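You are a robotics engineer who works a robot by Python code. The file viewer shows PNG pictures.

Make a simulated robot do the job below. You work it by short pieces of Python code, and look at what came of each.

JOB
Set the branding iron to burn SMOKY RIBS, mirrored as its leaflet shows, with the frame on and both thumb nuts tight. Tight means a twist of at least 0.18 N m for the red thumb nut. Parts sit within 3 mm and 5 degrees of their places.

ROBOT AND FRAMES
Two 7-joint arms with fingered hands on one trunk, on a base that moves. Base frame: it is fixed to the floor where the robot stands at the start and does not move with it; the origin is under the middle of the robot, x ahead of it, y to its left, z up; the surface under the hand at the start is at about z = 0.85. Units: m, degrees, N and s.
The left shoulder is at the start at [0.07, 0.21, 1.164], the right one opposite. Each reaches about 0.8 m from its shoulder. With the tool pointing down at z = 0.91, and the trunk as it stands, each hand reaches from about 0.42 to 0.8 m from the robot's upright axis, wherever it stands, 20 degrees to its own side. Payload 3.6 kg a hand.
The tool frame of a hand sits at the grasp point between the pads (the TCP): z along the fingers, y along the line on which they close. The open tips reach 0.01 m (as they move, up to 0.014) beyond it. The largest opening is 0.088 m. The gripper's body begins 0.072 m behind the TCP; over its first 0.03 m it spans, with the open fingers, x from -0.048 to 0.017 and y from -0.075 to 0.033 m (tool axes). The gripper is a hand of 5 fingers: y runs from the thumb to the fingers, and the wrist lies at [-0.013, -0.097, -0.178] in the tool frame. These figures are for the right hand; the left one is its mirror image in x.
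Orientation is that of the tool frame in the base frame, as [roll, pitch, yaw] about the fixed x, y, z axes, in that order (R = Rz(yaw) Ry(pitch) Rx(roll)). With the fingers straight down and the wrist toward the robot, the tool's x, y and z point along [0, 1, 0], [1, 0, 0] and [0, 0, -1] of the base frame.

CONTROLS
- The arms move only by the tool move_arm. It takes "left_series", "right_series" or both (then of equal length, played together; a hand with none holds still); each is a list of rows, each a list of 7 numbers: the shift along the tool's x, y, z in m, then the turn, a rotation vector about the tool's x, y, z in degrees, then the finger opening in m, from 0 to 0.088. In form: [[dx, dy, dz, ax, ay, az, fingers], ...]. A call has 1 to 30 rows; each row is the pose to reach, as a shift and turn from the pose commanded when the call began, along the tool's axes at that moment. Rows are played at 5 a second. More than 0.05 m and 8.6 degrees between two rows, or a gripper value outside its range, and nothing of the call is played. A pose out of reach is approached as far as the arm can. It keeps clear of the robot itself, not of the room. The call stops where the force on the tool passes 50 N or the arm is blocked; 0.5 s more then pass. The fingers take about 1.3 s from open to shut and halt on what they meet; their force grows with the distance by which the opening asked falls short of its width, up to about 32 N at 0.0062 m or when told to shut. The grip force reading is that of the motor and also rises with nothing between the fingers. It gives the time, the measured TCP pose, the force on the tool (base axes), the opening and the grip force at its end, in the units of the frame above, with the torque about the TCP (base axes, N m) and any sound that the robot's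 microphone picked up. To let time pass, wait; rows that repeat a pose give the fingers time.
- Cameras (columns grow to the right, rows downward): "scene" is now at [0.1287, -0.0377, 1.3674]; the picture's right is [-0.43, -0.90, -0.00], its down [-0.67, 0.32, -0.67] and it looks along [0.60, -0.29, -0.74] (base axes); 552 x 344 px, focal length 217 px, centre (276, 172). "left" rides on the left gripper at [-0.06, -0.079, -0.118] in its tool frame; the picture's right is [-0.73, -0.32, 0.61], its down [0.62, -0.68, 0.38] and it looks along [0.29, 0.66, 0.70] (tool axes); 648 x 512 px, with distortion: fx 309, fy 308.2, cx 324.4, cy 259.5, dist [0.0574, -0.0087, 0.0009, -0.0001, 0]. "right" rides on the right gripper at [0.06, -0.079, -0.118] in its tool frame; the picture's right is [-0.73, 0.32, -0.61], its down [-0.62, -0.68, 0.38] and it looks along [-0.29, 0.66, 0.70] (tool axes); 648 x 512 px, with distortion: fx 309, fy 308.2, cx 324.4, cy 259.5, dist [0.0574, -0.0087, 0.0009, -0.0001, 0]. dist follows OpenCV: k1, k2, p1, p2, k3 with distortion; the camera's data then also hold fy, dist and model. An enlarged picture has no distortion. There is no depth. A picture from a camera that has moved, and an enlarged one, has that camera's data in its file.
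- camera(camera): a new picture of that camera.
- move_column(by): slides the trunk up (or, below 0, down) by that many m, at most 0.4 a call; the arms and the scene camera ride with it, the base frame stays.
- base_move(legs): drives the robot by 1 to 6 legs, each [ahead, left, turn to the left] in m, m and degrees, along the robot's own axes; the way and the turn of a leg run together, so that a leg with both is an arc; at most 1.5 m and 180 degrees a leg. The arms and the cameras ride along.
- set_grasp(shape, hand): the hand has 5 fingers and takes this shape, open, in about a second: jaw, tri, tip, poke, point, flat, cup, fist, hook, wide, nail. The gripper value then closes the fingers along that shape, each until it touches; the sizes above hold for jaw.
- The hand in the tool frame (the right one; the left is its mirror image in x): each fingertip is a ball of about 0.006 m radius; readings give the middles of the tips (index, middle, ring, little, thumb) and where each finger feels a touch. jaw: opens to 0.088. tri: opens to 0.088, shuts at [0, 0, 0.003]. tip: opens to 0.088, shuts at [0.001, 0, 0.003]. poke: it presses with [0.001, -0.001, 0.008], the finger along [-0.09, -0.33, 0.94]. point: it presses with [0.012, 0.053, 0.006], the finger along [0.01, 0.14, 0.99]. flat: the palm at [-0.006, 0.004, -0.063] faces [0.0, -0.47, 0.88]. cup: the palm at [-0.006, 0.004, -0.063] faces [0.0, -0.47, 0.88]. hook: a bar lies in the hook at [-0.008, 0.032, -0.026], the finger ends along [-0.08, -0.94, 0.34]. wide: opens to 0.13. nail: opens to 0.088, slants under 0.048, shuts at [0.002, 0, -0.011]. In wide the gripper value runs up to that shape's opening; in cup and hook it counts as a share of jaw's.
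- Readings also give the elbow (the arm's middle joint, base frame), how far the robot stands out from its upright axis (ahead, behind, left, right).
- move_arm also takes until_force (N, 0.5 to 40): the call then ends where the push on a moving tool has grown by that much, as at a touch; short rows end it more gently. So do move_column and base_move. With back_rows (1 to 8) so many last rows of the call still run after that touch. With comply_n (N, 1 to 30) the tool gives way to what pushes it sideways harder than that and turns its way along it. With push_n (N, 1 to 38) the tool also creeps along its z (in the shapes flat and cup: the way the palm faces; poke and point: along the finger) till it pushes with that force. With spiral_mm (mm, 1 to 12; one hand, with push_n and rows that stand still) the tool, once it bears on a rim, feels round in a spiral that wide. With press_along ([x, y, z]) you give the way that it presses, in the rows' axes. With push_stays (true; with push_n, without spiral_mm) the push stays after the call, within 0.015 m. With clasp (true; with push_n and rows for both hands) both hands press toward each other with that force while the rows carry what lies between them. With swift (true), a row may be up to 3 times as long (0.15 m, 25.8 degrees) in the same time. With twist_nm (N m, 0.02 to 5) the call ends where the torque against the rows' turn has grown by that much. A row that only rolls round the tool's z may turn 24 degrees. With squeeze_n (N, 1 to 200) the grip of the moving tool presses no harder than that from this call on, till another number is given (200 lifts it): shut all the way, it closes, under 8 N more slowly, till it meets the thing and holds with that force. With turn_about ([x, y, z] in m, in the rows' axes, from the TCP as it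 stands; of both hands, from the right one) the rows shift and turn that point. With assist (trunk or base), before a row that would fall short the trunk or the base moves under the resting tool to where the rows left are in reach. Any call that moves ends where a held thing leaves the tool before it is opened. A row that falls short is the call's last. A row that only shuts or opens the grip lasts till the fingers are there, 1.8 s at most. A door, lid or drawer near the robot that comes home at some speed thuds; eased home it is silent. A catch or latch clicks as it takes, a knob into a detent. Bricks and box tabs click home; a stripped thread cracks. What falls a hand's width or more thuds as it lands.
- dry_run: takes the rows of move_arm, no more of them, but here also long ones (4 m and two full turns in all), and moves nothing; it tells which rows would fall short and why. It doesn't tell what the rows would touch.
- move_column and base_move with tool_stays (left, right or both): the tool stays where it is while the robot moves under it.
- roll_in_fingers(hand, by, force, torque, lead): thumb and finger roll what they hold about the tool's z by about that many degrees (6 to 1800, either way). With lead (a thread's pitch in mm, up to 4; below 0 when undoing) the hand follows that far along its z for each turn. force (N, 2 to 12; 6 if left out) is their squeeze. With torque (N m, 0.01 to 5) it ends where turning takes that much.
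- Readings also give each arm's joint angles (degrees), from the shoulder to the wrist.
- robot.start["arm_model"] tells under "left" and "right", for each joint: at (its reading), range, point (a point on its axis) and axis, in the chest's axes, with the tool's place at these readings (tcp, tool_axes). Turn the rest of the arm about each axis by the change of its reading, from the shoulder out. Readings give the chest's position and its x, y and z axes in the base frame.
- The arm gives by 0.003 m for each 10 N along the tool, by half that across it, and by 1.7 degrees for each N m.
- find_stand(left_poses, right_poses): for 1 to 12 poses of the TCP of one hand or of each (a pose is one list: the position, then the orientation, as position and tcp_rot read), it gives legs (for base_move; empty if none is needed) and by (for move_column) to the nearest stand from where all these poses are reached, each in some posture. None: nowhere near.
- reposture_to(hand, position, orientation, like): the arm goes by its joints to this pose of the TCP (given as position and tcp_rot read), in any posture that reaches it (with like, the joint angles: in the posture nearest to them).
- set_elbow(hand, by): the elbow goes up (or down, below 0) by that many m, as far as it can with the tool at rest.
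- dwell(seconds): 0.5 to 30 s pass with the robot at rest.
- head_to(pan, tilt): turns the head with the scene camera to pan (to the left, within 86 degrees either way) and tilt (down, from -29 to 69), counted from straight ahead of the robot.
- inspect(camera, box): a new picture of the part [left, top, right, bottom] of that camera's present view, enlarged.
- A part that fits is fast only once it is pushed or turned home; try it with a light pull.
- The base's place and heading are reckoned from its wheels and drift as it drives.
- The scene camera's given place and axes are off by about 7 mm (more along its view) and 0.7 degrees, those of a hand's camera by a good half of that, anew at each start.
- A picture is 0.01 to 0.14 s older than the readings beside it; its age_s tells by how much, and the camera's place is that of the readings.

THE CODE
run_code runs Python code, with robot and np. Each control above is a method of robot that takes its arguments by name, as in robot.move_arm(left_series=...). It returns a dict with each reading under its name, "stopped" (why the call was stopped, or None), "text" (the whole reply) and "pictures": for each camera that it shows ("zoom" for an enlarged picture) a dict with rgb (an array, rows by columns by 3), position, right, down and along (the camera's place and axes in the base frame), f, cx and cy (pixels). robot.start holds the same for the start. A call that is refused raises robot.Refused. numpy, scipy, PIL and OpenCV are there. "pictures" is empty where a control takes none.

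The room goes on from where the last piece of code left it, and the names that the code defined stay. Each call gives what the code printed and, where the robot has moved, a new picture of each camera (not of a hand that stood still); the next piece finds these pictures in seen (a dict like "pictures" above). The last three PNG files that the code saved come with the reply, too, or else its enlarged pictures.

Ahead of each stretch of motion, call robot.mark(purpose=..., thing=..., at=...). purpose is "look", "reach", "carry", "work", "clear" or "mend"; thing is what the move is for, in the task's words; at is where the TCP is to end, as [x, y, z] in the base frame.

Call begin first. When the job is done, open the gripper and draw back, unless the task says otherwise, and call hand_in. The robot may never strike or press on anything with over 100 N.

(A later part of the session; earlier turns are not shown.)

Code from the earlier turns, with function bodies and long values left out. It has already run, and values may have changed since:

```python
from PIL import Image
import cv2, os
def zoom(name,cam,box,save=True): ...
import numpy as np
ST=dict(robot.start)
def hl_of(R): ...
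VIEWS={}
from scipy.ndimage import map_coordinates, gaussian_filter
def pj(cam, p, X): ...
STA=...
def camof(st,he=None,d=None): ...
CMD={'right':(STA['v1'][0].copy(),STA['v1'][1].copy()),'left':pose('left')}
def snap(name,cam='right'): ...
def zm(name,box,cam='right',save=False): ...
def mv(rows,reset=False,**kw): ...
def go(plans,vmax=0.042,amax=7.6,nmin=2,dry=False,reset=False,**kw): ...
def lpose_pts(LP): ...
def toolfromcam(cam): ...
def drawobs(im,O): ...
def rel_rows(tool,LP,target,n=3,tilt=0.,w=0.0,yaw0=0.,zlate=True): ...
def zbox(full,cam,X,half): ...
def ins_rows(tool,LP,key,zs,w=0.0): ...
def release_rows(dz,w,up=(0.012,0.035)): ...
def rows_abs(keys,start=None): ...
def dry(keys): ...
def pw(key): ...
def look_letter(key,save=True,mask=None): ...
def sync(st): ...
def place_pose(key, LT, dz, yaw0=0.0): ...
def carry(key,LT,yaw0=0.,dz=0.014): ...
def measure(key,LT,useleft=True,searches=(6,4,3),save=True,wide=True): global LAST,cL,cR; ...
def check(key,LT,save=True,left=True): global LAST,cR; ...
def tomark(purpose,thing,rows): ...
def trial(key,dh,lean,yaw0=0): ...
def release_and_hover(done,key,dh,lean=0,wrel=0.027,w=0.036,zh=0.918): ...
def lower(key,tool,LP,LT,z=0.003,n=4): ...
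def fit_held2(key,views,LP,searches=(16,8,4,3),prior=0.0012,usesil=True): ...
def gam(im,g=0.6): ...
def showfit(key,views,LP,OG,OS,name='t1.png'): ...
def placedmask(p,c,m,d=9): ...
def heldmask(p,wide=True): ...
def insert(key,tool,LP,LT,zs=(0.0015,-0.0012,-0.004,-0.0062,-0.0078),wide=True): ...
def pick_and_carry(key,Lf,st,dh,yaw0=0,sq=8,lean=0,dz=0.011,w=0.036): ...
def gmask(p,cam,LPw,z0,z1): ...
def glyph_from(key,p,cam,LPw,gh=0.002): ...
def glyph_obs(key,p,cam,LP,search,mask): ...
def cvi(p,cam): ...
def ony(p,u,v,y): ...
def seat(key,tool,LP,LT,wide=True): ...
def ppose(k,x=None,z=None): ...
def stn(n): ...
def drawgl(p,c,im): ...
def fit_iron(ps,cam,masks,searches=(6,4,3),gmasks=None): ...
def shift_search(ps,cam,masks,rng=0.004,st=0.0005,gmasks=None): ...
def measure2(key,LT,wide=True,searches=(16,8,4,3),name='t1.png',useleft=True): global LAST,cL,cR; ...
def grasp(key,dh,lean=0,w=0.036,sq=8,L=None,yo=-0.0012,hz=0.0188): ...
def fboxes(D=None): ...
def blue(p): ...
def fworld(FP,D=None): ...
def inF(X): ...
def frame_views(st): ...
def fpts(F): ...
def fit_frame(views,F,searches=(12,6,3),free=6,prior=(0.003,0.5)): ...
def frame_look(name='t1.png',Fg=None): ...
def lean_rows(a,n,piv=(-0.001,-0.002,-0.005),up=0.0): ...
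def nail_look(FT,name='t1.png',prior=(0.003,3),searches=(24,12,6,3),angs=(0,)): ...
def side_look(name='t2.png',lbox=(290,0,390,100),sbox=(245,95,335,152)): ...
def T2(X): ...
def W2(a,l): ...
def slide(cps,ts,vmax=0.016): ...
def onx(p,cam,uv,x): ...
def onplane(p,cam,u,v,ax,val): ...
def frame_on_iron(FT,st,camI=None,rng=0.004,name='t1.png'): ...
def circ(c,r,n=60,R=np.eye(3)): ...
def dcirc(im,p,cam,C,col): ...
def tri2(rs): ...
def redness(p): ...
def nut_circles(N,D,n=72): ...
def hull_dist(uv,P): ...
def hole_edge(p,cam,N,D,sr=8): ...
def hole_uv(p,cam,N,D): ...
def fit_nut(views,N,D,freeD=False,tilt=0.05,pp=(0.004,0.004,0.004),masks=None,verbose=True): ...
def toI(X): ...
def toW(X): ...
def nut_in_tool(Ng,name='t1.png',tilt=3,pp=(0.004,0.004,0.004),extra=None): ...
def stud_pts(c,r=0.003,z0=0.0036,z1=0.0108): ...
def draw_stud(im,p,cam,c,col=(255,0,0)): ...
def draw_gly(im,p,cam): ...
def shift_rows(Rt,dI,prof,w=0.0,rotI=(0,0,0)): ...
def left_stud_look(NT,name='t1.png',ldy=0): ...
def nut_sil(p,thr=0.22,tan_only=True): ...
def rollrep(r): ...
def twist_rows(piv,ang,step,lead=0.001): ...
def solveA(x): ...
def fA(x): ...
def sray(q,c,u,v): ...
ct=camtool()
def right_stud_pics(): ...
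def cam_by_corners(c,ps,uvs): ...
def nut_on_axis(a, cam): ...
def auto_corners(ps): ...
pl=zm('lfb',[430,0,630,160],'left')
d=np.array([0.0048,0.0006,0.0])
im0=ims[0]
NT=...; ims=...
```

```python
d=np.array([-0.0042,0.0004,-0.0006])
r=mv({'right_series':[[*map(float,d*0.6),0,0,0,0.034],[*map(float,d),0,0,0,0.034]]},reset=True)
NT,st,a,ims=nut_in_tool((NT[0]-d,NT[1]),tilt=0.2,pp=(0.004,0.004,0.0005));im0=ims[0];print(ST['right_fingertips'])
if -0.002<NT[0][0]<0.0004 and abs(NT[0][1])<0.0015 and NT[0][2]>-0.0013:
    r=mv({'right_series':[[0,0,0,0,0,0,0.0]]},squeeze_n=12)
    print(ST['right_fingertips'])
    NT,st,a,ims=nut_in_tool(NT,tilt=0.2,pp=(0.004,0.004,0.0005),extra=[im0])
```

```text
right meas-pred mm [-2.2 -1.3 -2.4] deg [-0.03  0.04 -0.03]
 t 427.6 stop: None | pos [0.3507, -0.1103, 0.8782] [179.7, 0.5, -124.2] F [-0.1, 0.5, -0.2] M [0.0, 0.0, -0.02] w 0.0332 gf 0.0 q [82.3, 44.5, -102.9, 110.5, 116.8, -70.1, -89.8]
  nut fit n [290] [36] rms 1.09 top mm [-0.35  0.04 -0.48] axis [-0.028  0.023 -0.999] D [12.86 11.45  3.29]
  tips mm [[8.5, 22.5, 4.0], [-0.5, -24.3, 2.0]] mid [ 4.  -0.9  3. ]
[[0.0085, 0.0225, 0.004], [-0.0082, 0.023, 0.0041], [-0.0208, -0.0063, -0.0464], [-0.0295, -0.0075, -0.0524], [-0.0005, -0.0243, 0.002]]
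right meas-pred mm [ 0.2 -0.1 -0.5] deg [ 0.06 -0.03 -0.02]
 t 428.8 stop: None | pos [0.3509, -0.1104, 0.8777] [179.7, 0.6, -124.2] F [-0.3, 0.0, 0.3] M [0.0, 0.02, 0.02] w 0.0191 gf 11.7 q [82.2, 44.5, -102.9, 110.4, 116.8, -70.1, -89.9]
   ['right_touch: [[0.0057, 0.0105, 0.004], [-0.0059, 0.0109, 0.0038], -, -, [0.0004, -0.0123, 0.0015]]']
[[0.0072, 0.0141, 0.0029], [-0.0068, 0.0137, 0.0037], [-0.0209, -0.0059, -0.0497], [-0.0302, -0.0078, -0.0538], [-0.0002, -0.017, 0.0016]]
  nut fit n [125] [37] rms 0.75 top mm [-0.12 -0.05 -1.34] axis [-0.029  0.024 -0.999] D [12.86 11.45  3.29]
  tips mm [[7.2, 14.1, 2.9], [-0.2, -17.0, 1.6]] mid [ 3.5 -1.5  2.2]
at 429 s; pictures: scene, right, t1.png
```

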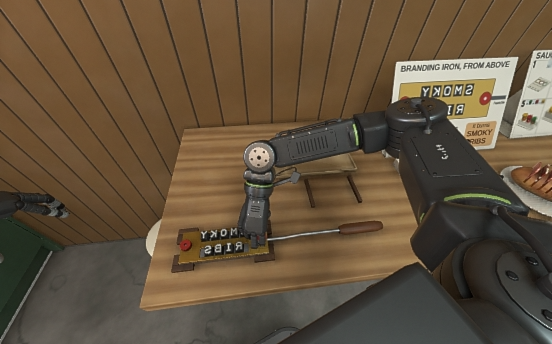

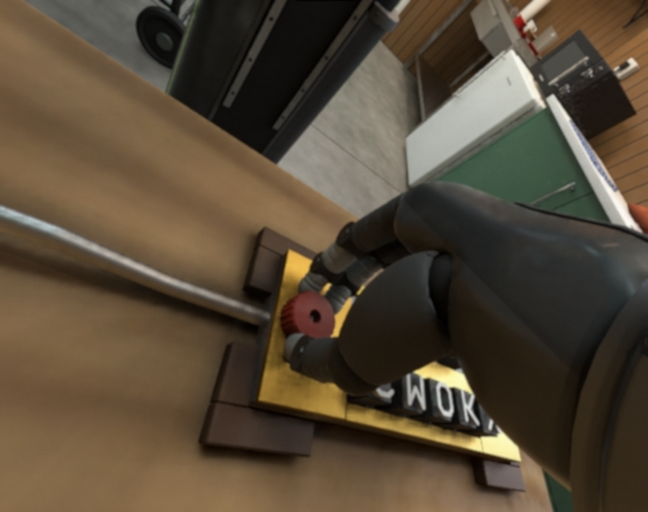

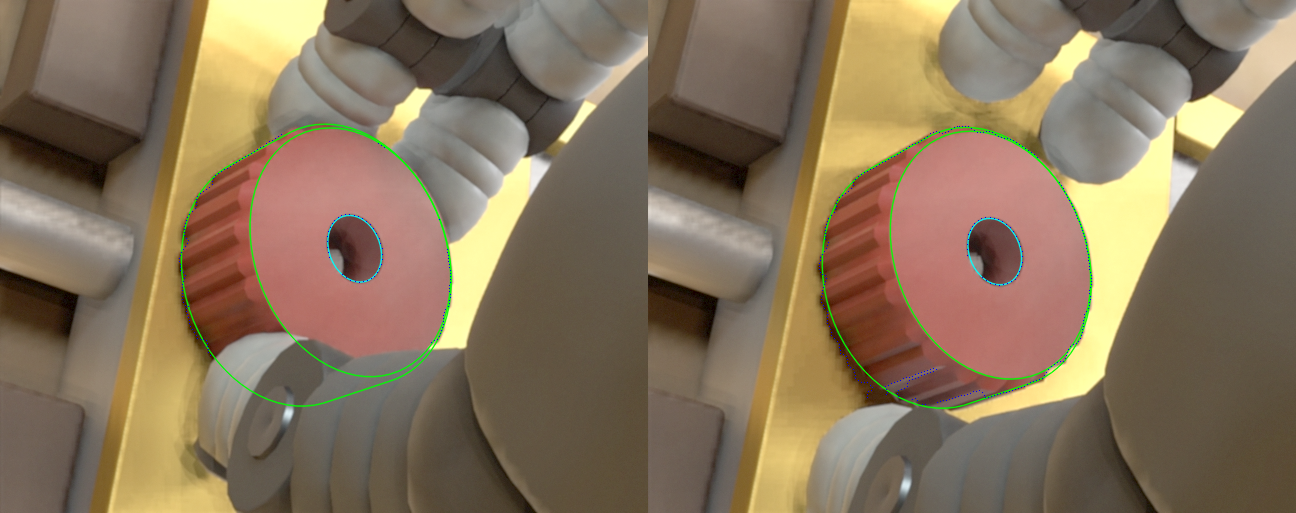

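```python
robot.mark(purpose='work',thing='right thumb nut, tighten',at=[float(x) for x in CMD['right'][0]])
rows=twist_rows((-0.0002,0.0001),57,3.0,lead=0.0)
r=mv(rows,twist_nm=0.25,squeeze_n=21)
print(ST['right_fingertips'])
NT,st,a,ims=nut_in_tool(NT,tilt=0.2,pp=(0.004,0.004,0.0005))
sz=dict(zoom('s9','scene',[225,205,305,255],False));Image.fromarray(cv2.resize(gam(sz['rgb']),(1104,688),interpolation=cv2.INTER_CUBIC)).save('t2.png')
```

```text
right meas-pred mm [-0.8  0.9  1. ] deg [-0.2   0.22 32.69]
 t 431.9 stop: stopped in row 10 (right hand): the torque grew by the amount asked; the commanded pose is now the measured one | pos [0.3498, -0.1093, 0.879] [179.5, -0.2, -148.5] F [0.6, -0.3, -0.2] M [0.0, -0.01, 0.23] w 0.0133 gf 20.6 q [83.1, 52.0, -104.6, 117.3, 112.9, -55.9, -69.7]
   ['stopped in row 10 (right hand): the torque grew by the amount asked; the commanded pose is now the measured one', 'right_touch: [[0.0058, 0.0101, 0.003], [-0.006, 0.0105, 0.0037], -, -, [-0.0026, -0.0126, 0.0017]]']
[[0.0082, 0.0118, 0.0018], [-0.0074, 0.0135, 0.0038], [-0.0215, -0.0043, -0.0555], [-0.0317, -0.0048, -0.0593], [-0.0023, -0.0172, 0.0022]]
  nut fit n [128] [38] rms 0.89 top mm [-1.06 -0.59 -1.02] axis [-0.026  0.026 -0.999] D [12.86 11.45  3.29]
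  tips mm [[8.2, 11.8, 1.8], [-2.3, -17.2, 2.2]] mid [ 3.  -2.7  2. ]
at 432 s; pictures: scene, right, t1.png, t2.png
```

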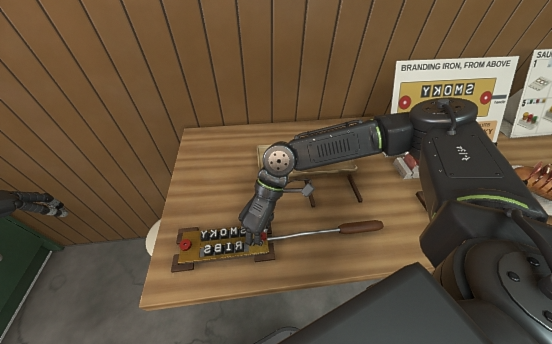

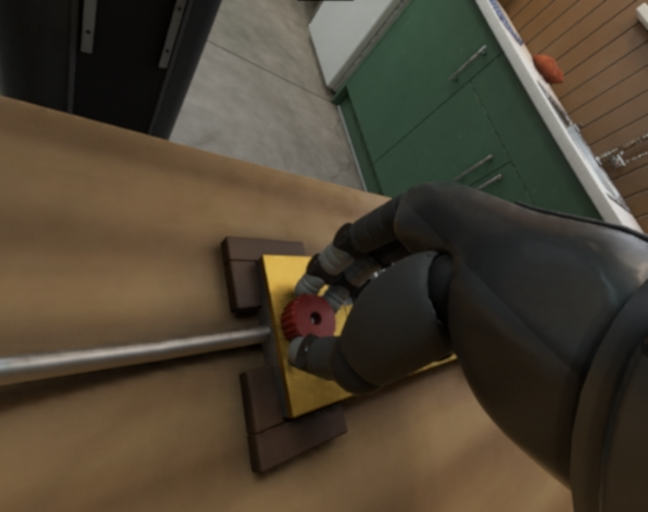

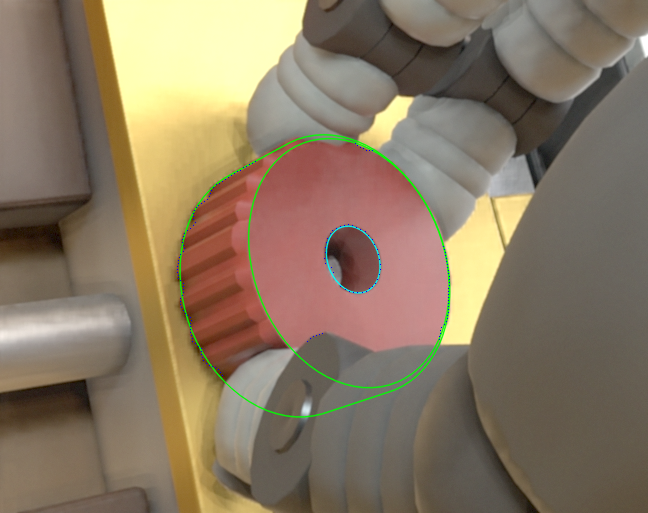

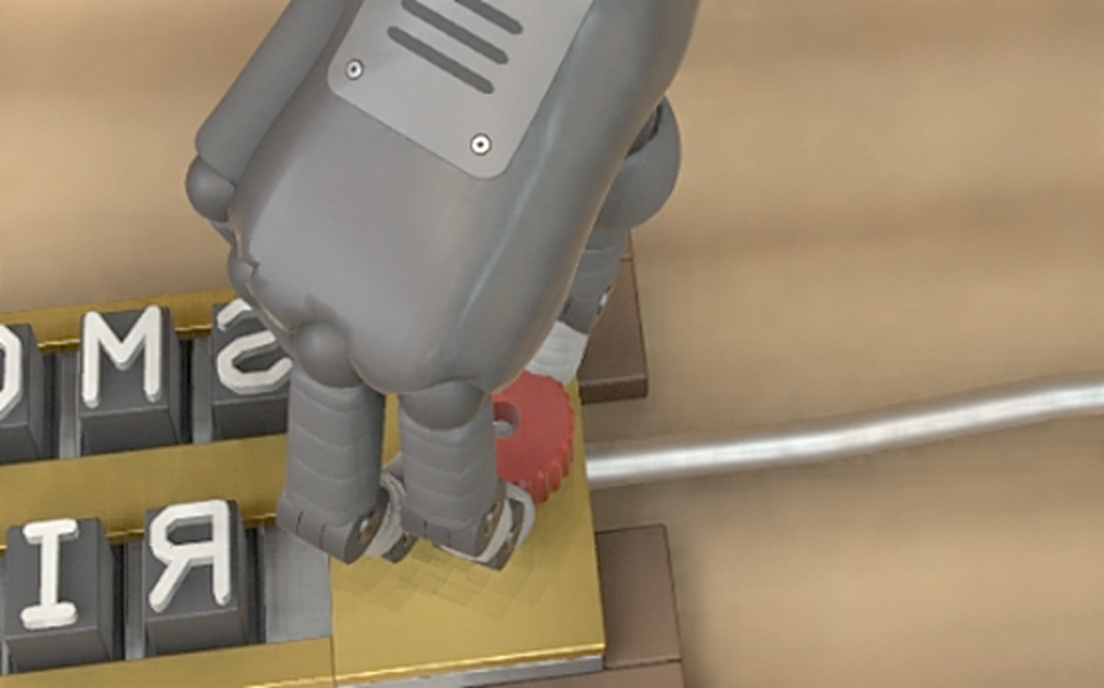

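```python
ref=a
r=mv(twist_rows((-0.0008,-0.0004),12,1.5,lead=0.0),twist_nm=0.05)
print(ST['right_fingertips'])
NT,st,a,ims=nut_in_tool(NT,tilt=0.2,pp=(0.004,0.004,0.0005),extra=[gam(ref['rgb'])])
```

```text
right meas-pred mm [-1.   2.7 -0.1] deg [0.06 0.24 7.4 ]
 t 433.6 stop: stopped in row 4 (right hand): the torque grew by the amount asked; the commanded pose is now the measured one | pos [0.3488, -0.1064, 0.8789] [179.4, -0.5, -153.1] F [-6.3, 8.2, -5.6] M [-0.05, -0.01, 0.01] w 0.0115 gf 21.4 q [82.9, 53.0, -104.8, 118.8, 111.0, -53.2, -64.7]
   ['stopped in row 4 (right hand): the torque grew by the amount asked; the commanded pose is now the measured one', 'right_touch: [[0.0052, 0.0062, -0.0002], [-0.0078, 0.0065, 0.0021], -, -, -]']
[[0.0058, 0.0065, 0.0024], [-0.0072, 0.0099, 0.0021], [-0.0215, -0.0043, -0.0555], [-0.0317, -0.0048, -0.0593], [0.014, 0.0072, -0.0072]]
  nut fit n [245] [13] rms 1.54 top mm [-4.25 -6.09  0.  ] axis [-0.021  0.031 -0.999] D [12.86 11.45  3.29]
  tips mm [[5.8, 6.5, 2.4], [14.0, 7.2, -7.2]] mid [ 9.9  6.8 -2.4]
at 434 s; pictures: scene, right, t1.png
```

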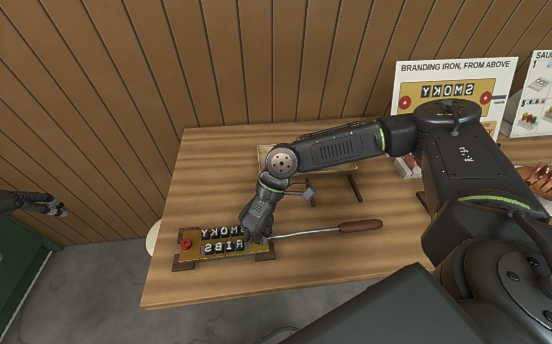

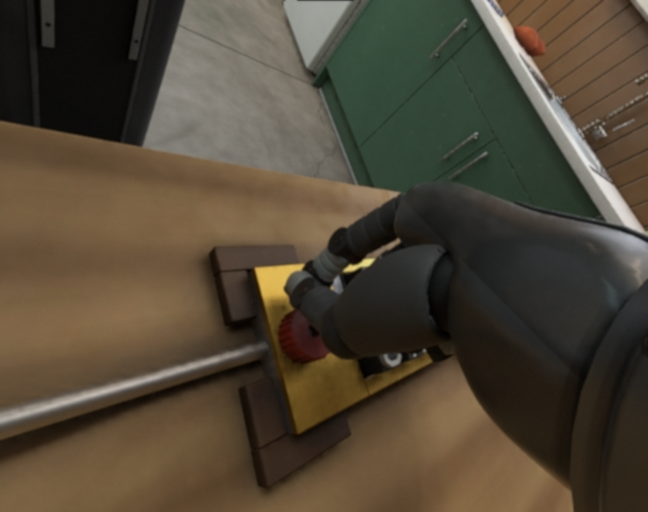

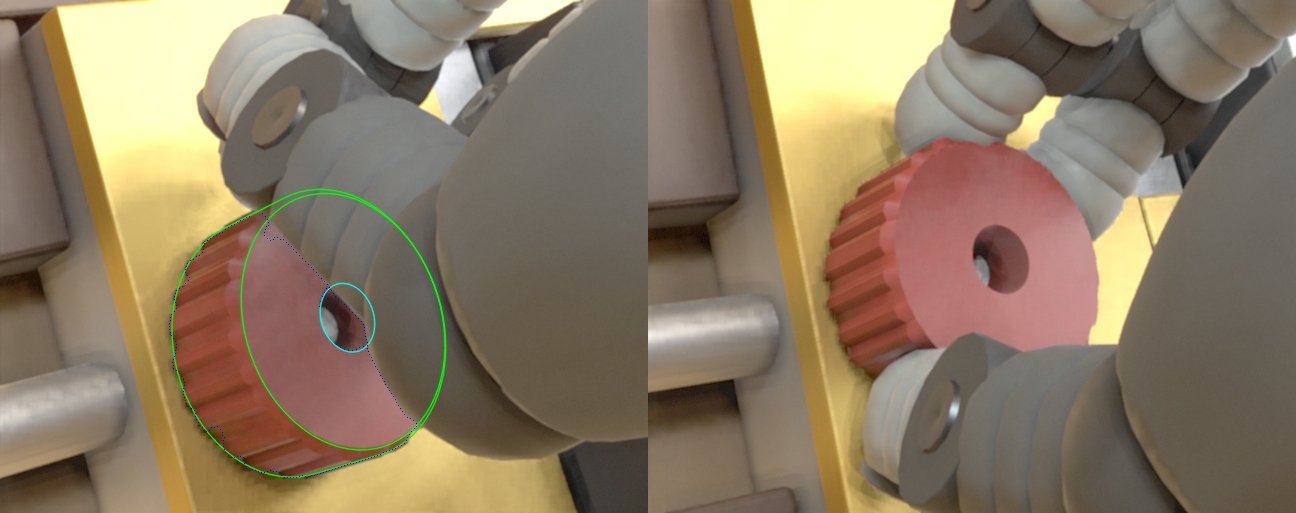

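```python
stRef=[k for k in VIEWS if VIEWS[k] is ref];print(stRef)
rows={'right_series':[[0.001,0.003,-0.0005,0,0,0,0.0],[0.0015,0.005,-0.005,0,0,0,0.0],[0.0015,0.005,-0.013,0,0,0,0.0],[0.001,0.003,-0.022,0,0,0,0.014],[0,0,-0.028,0,0,0,0.028],[0,0,-0.031,0,0,0,0.042]]}
tomark('clear','right thumb nut',rows)
r=mv(rows,reset=True)
print(ST['right_fingertips'])
NT,st,a,ims=nut_in_tool((np.array([-0.002,-0.003,0.031]),CMD['right'][1].T),tilt=0.2,pp=(0.004,0.004,0.002))
sz=dict(zoom('s9','scene',[160,200,290,281],False));Image.fromarray(cv2.resize(gam(sz['rgb']),(1104,688),interpolation=cv2.INTER_CUBIC)).save('t2.png')
pl=zm('lfb',[430,0,630,160],'left');Image.fromarray(gam(pl['rgb'])).save('t3.png')
```

```text
['w106n']
right meas-pred mm [ 2.4 -2.7 -0.7] deg [-0.13 -0.18 -0.2 ]
 t 436.2 stop: None | pos [0.3516, -0.1093, 0.9092] [179.6, -0.4, -153.3] F [-0.1, -0.6, 0.9] M [0.0, -0.01, 0.01] w 0.038 gf 0.1 q [85.8, 54.4, -102.2, 120.8, 113.3, -56.4, -62.5]
[[0.0084, 0.0277, 0.0033], [-0.007, 0.0272, 0.0029], [-0.0206, -0.0053, -0.0466], [-0.0296, -0.0068, -0.0515], [0.0006, -0.027, 0.0026]]
  nut fit n [216] [35] rms 0.88 top mm [-3.11 -1.61 31.73] axis [ 0.005  0.014 -1.   ] D [12.86 11.45  3.29]
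  tips mm [[8.4, 27.7, 3.3], [0.6, -27.0, 2.6]] mid [4.5 0.3 2.9]
at 436 s; pictures: scene, right, t1.png, t2.png, t3.png
```

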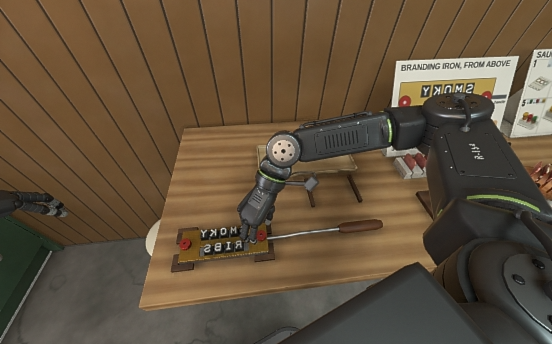

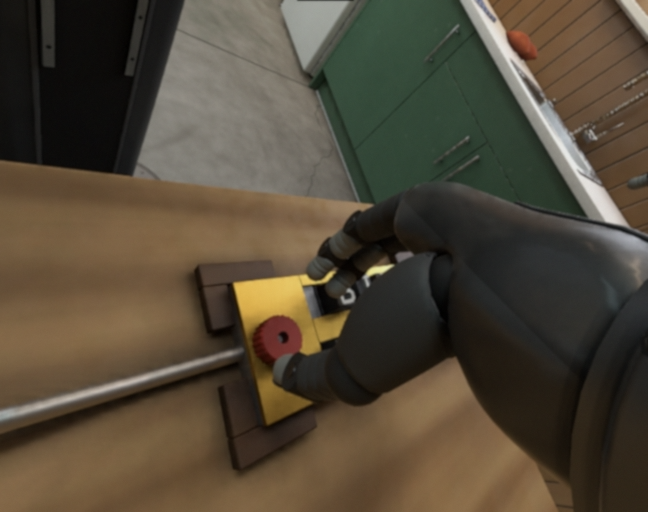

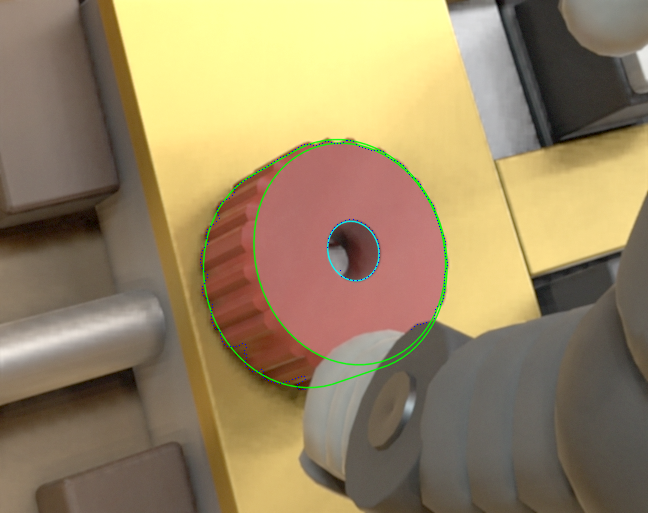

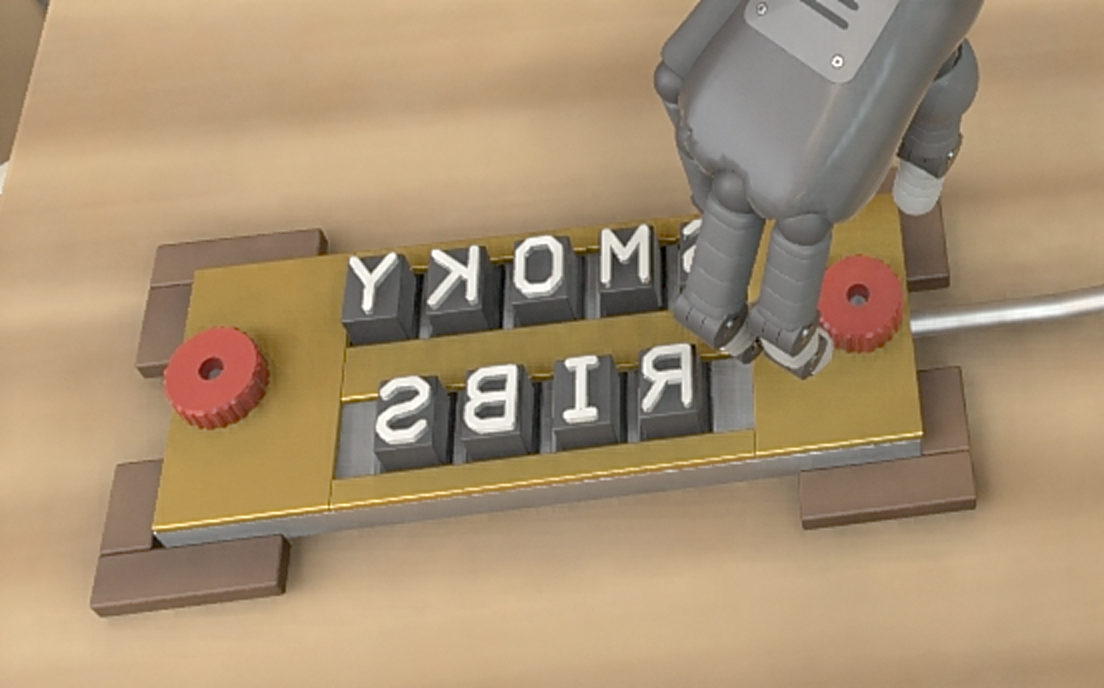

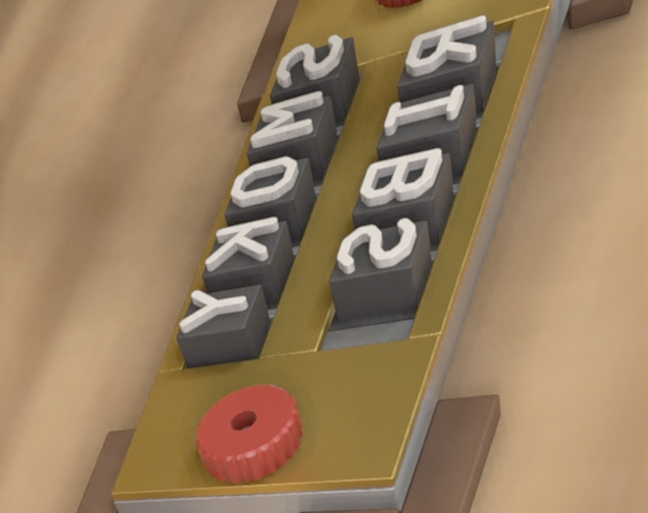

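```python
def unwrap(name,N,stn):
    q=VIEWS[name];Rw=STA[stn][1];Rtool=toolfromcam(camof(stn))[1]
    ang=np.radians(np.arange(-150,-20,0.25));hs=np.linspace(-0.001,0.0115,60)
    out=np.zeros((60,len(ang),3),np.uint8)
    for i,h in enumerate(hs):
        W=np.c_[0.0126*np.cos(ang),0.0126*np.sin(ang),np.full(len(ang),-h)];X=N+W@Rtool
        uv=pj(ct,q,X)
        for ch in range(3): out[i,:,ch]=map_coordinates(gam(q['rgb'])[...,ch].astype(float),uv.T[::-1],order=1)
    return out,ang
res=[]
for nm,stn,Ng in (('w105n','w105',(-0.00012,-0.00005,-0.00134)),('w106n','w106',(-0.00106,-0.00059,-0.00102)),(st+'n',st,tuple(NT[0]))):
    U,ang=unwrap(nm,np.array(Ng),stn);res.append(cv2.resize(U,(1300,180)))
    print(nm,np.round(hl_of(STA[stn][1])[0],1))
Image.fromarray(np.vstack(res)).save('t1.png')
```

```text
w105n 145.8
w106n 121.5
w108n 116.8
at 436 s; pictures: t1.png
```

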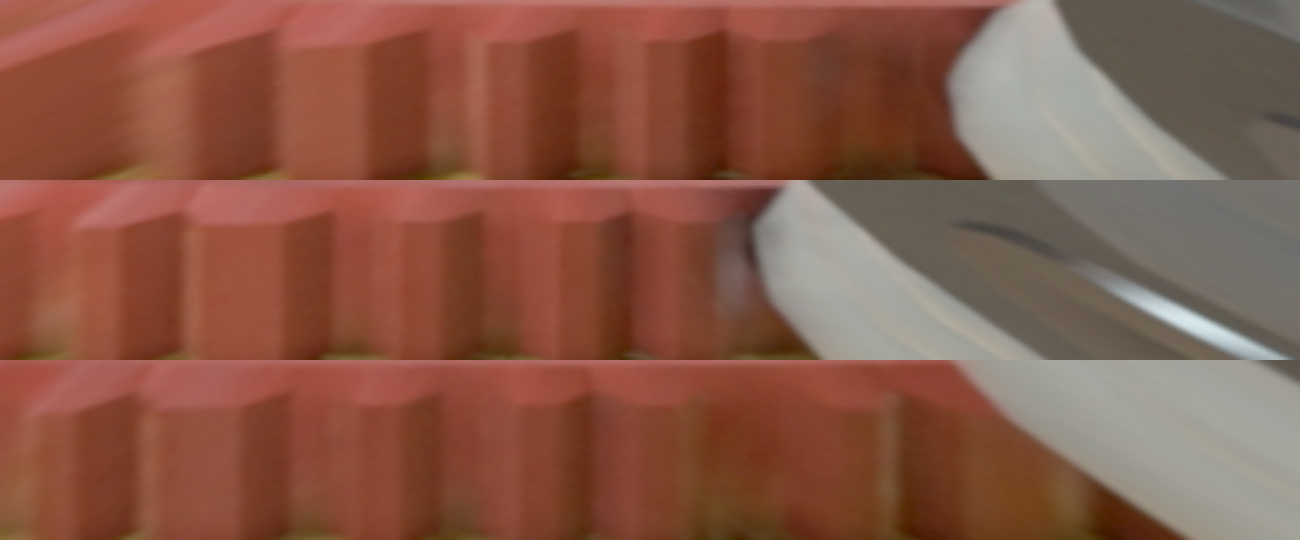

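```python
p,R=CMD['right'];h0=hl_of(R)[0]
keys=[(0.3,p[0]+0.005,p[1]-0.015,0.955,h0-4,0,0.062),(1,0.40,-0.27,1.04,92,0,0.088)]
r=go(keys,vmax=0.032,dry=True)
if 'every row' in r['text']:
    robot.mark(purpose='clear',thing='branding iron, hands clear',at=[0.40,-0.27,1.04])
    r=go(keys,vmax=0.032)
    sz=dict(zoom('s9','scene',[160,200,290,281],False));Image.fromarray(cv2.resize(gam(sz['rgb']),(1104,688),interpolation=cv2.INTER_CUBIC)).save('t1.png')
    sz=dict(zoom('s8','scene',[140,110,410,278],False));Image.fromarray(cv2.resize(sz['rgb'],(1104,688),interpolation=cv2.INTER_CUBIC)).save('t2.png')
    s0=robot.start['pictures']['scene']['rgb'];snap('sc','scene')
    Image.fromarray(np.vstack([cv2.resize(s0,(1104,688)),cv2.resize(VIEWS['sc']['rgb'],(1104,688))])).save('t3.png')
```

```text
10 rows: every row is in reach
right meas-pred mm [-1.8  0.2 -0.7] deg [-0.1 -0.   0. ]
 t 438.8 stop: None | pos [0.3982, -0.2698, 1.0393] [-179.9, 0.0, -178.0] F [-0.6, 0.3, 0.0] M [-0.03, -0.01, -0.01] w 0.0833 gf 0.1 q [97.1, 79.2, -90.1, 113.3, 125.5, -76.0, -60.1]
at 439 s; pictures: scene, right, t1.png, t2.png, t3.png
```

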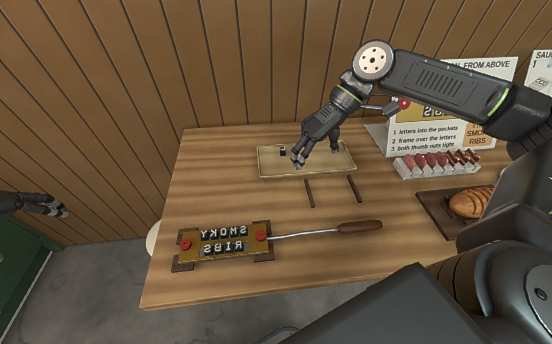

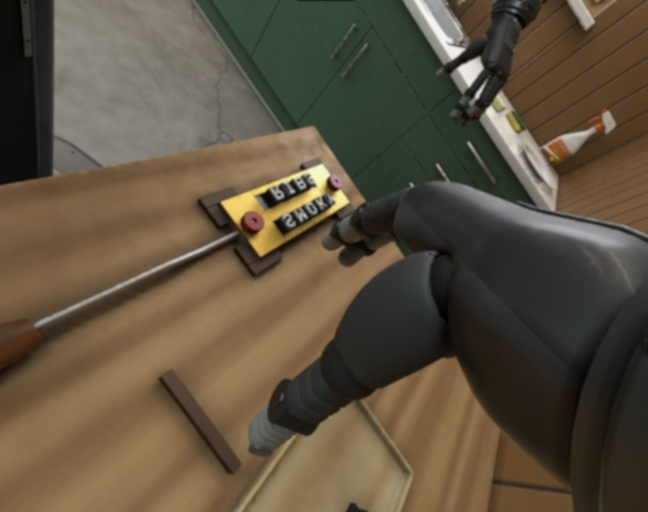

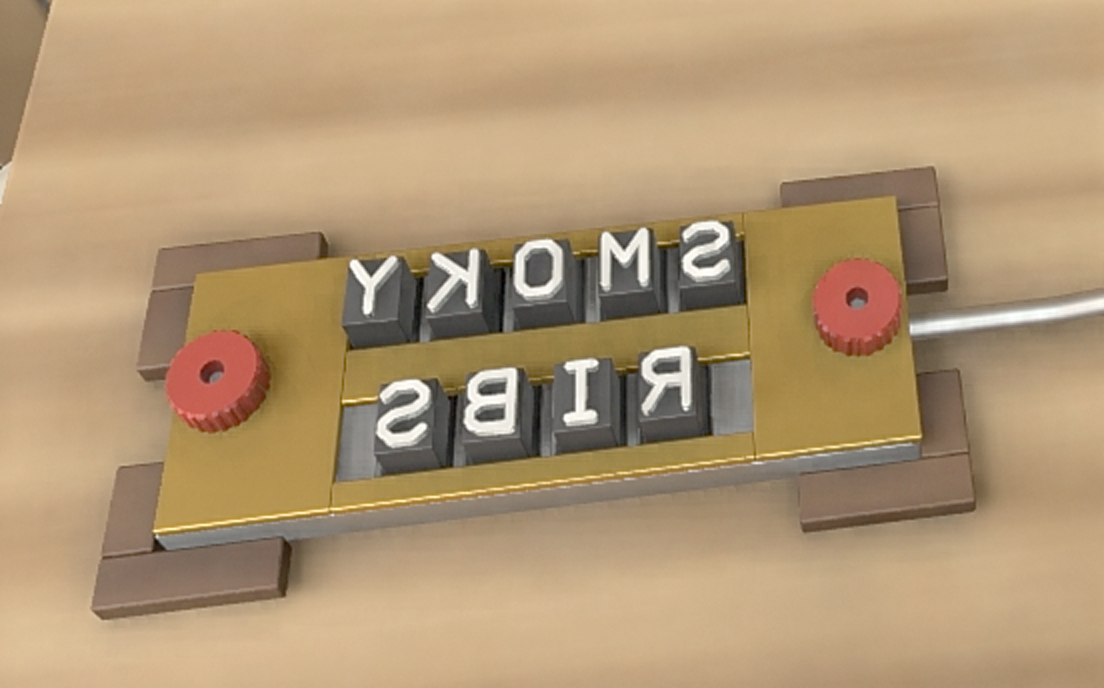

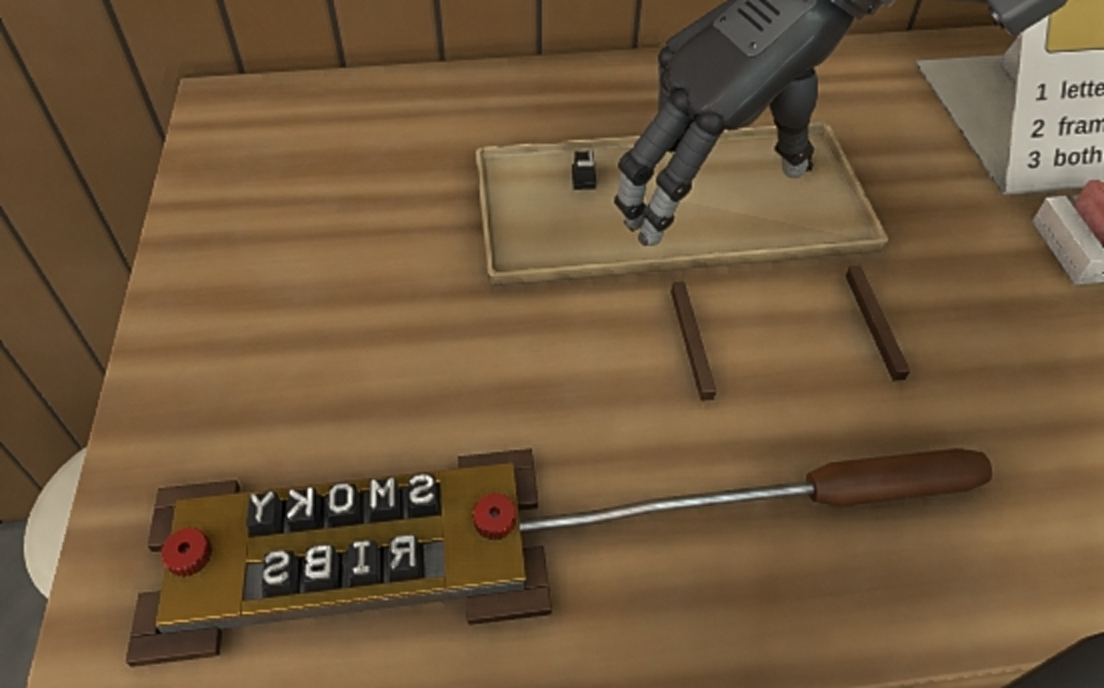

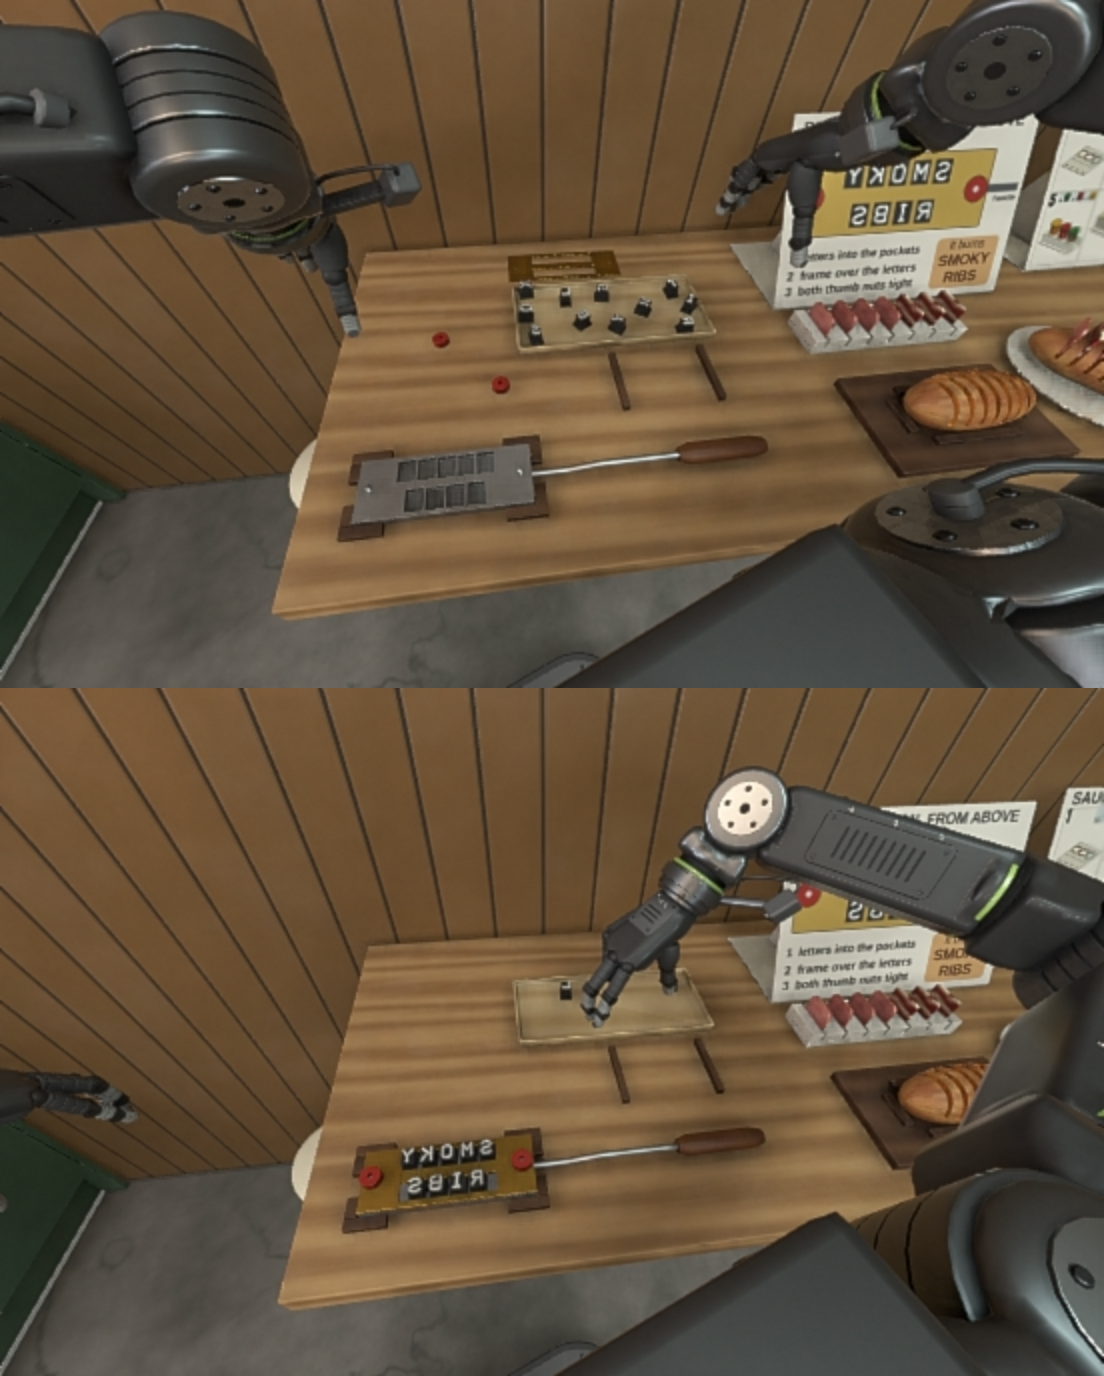

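Request:
hand_in()

```text
Handed in.
```

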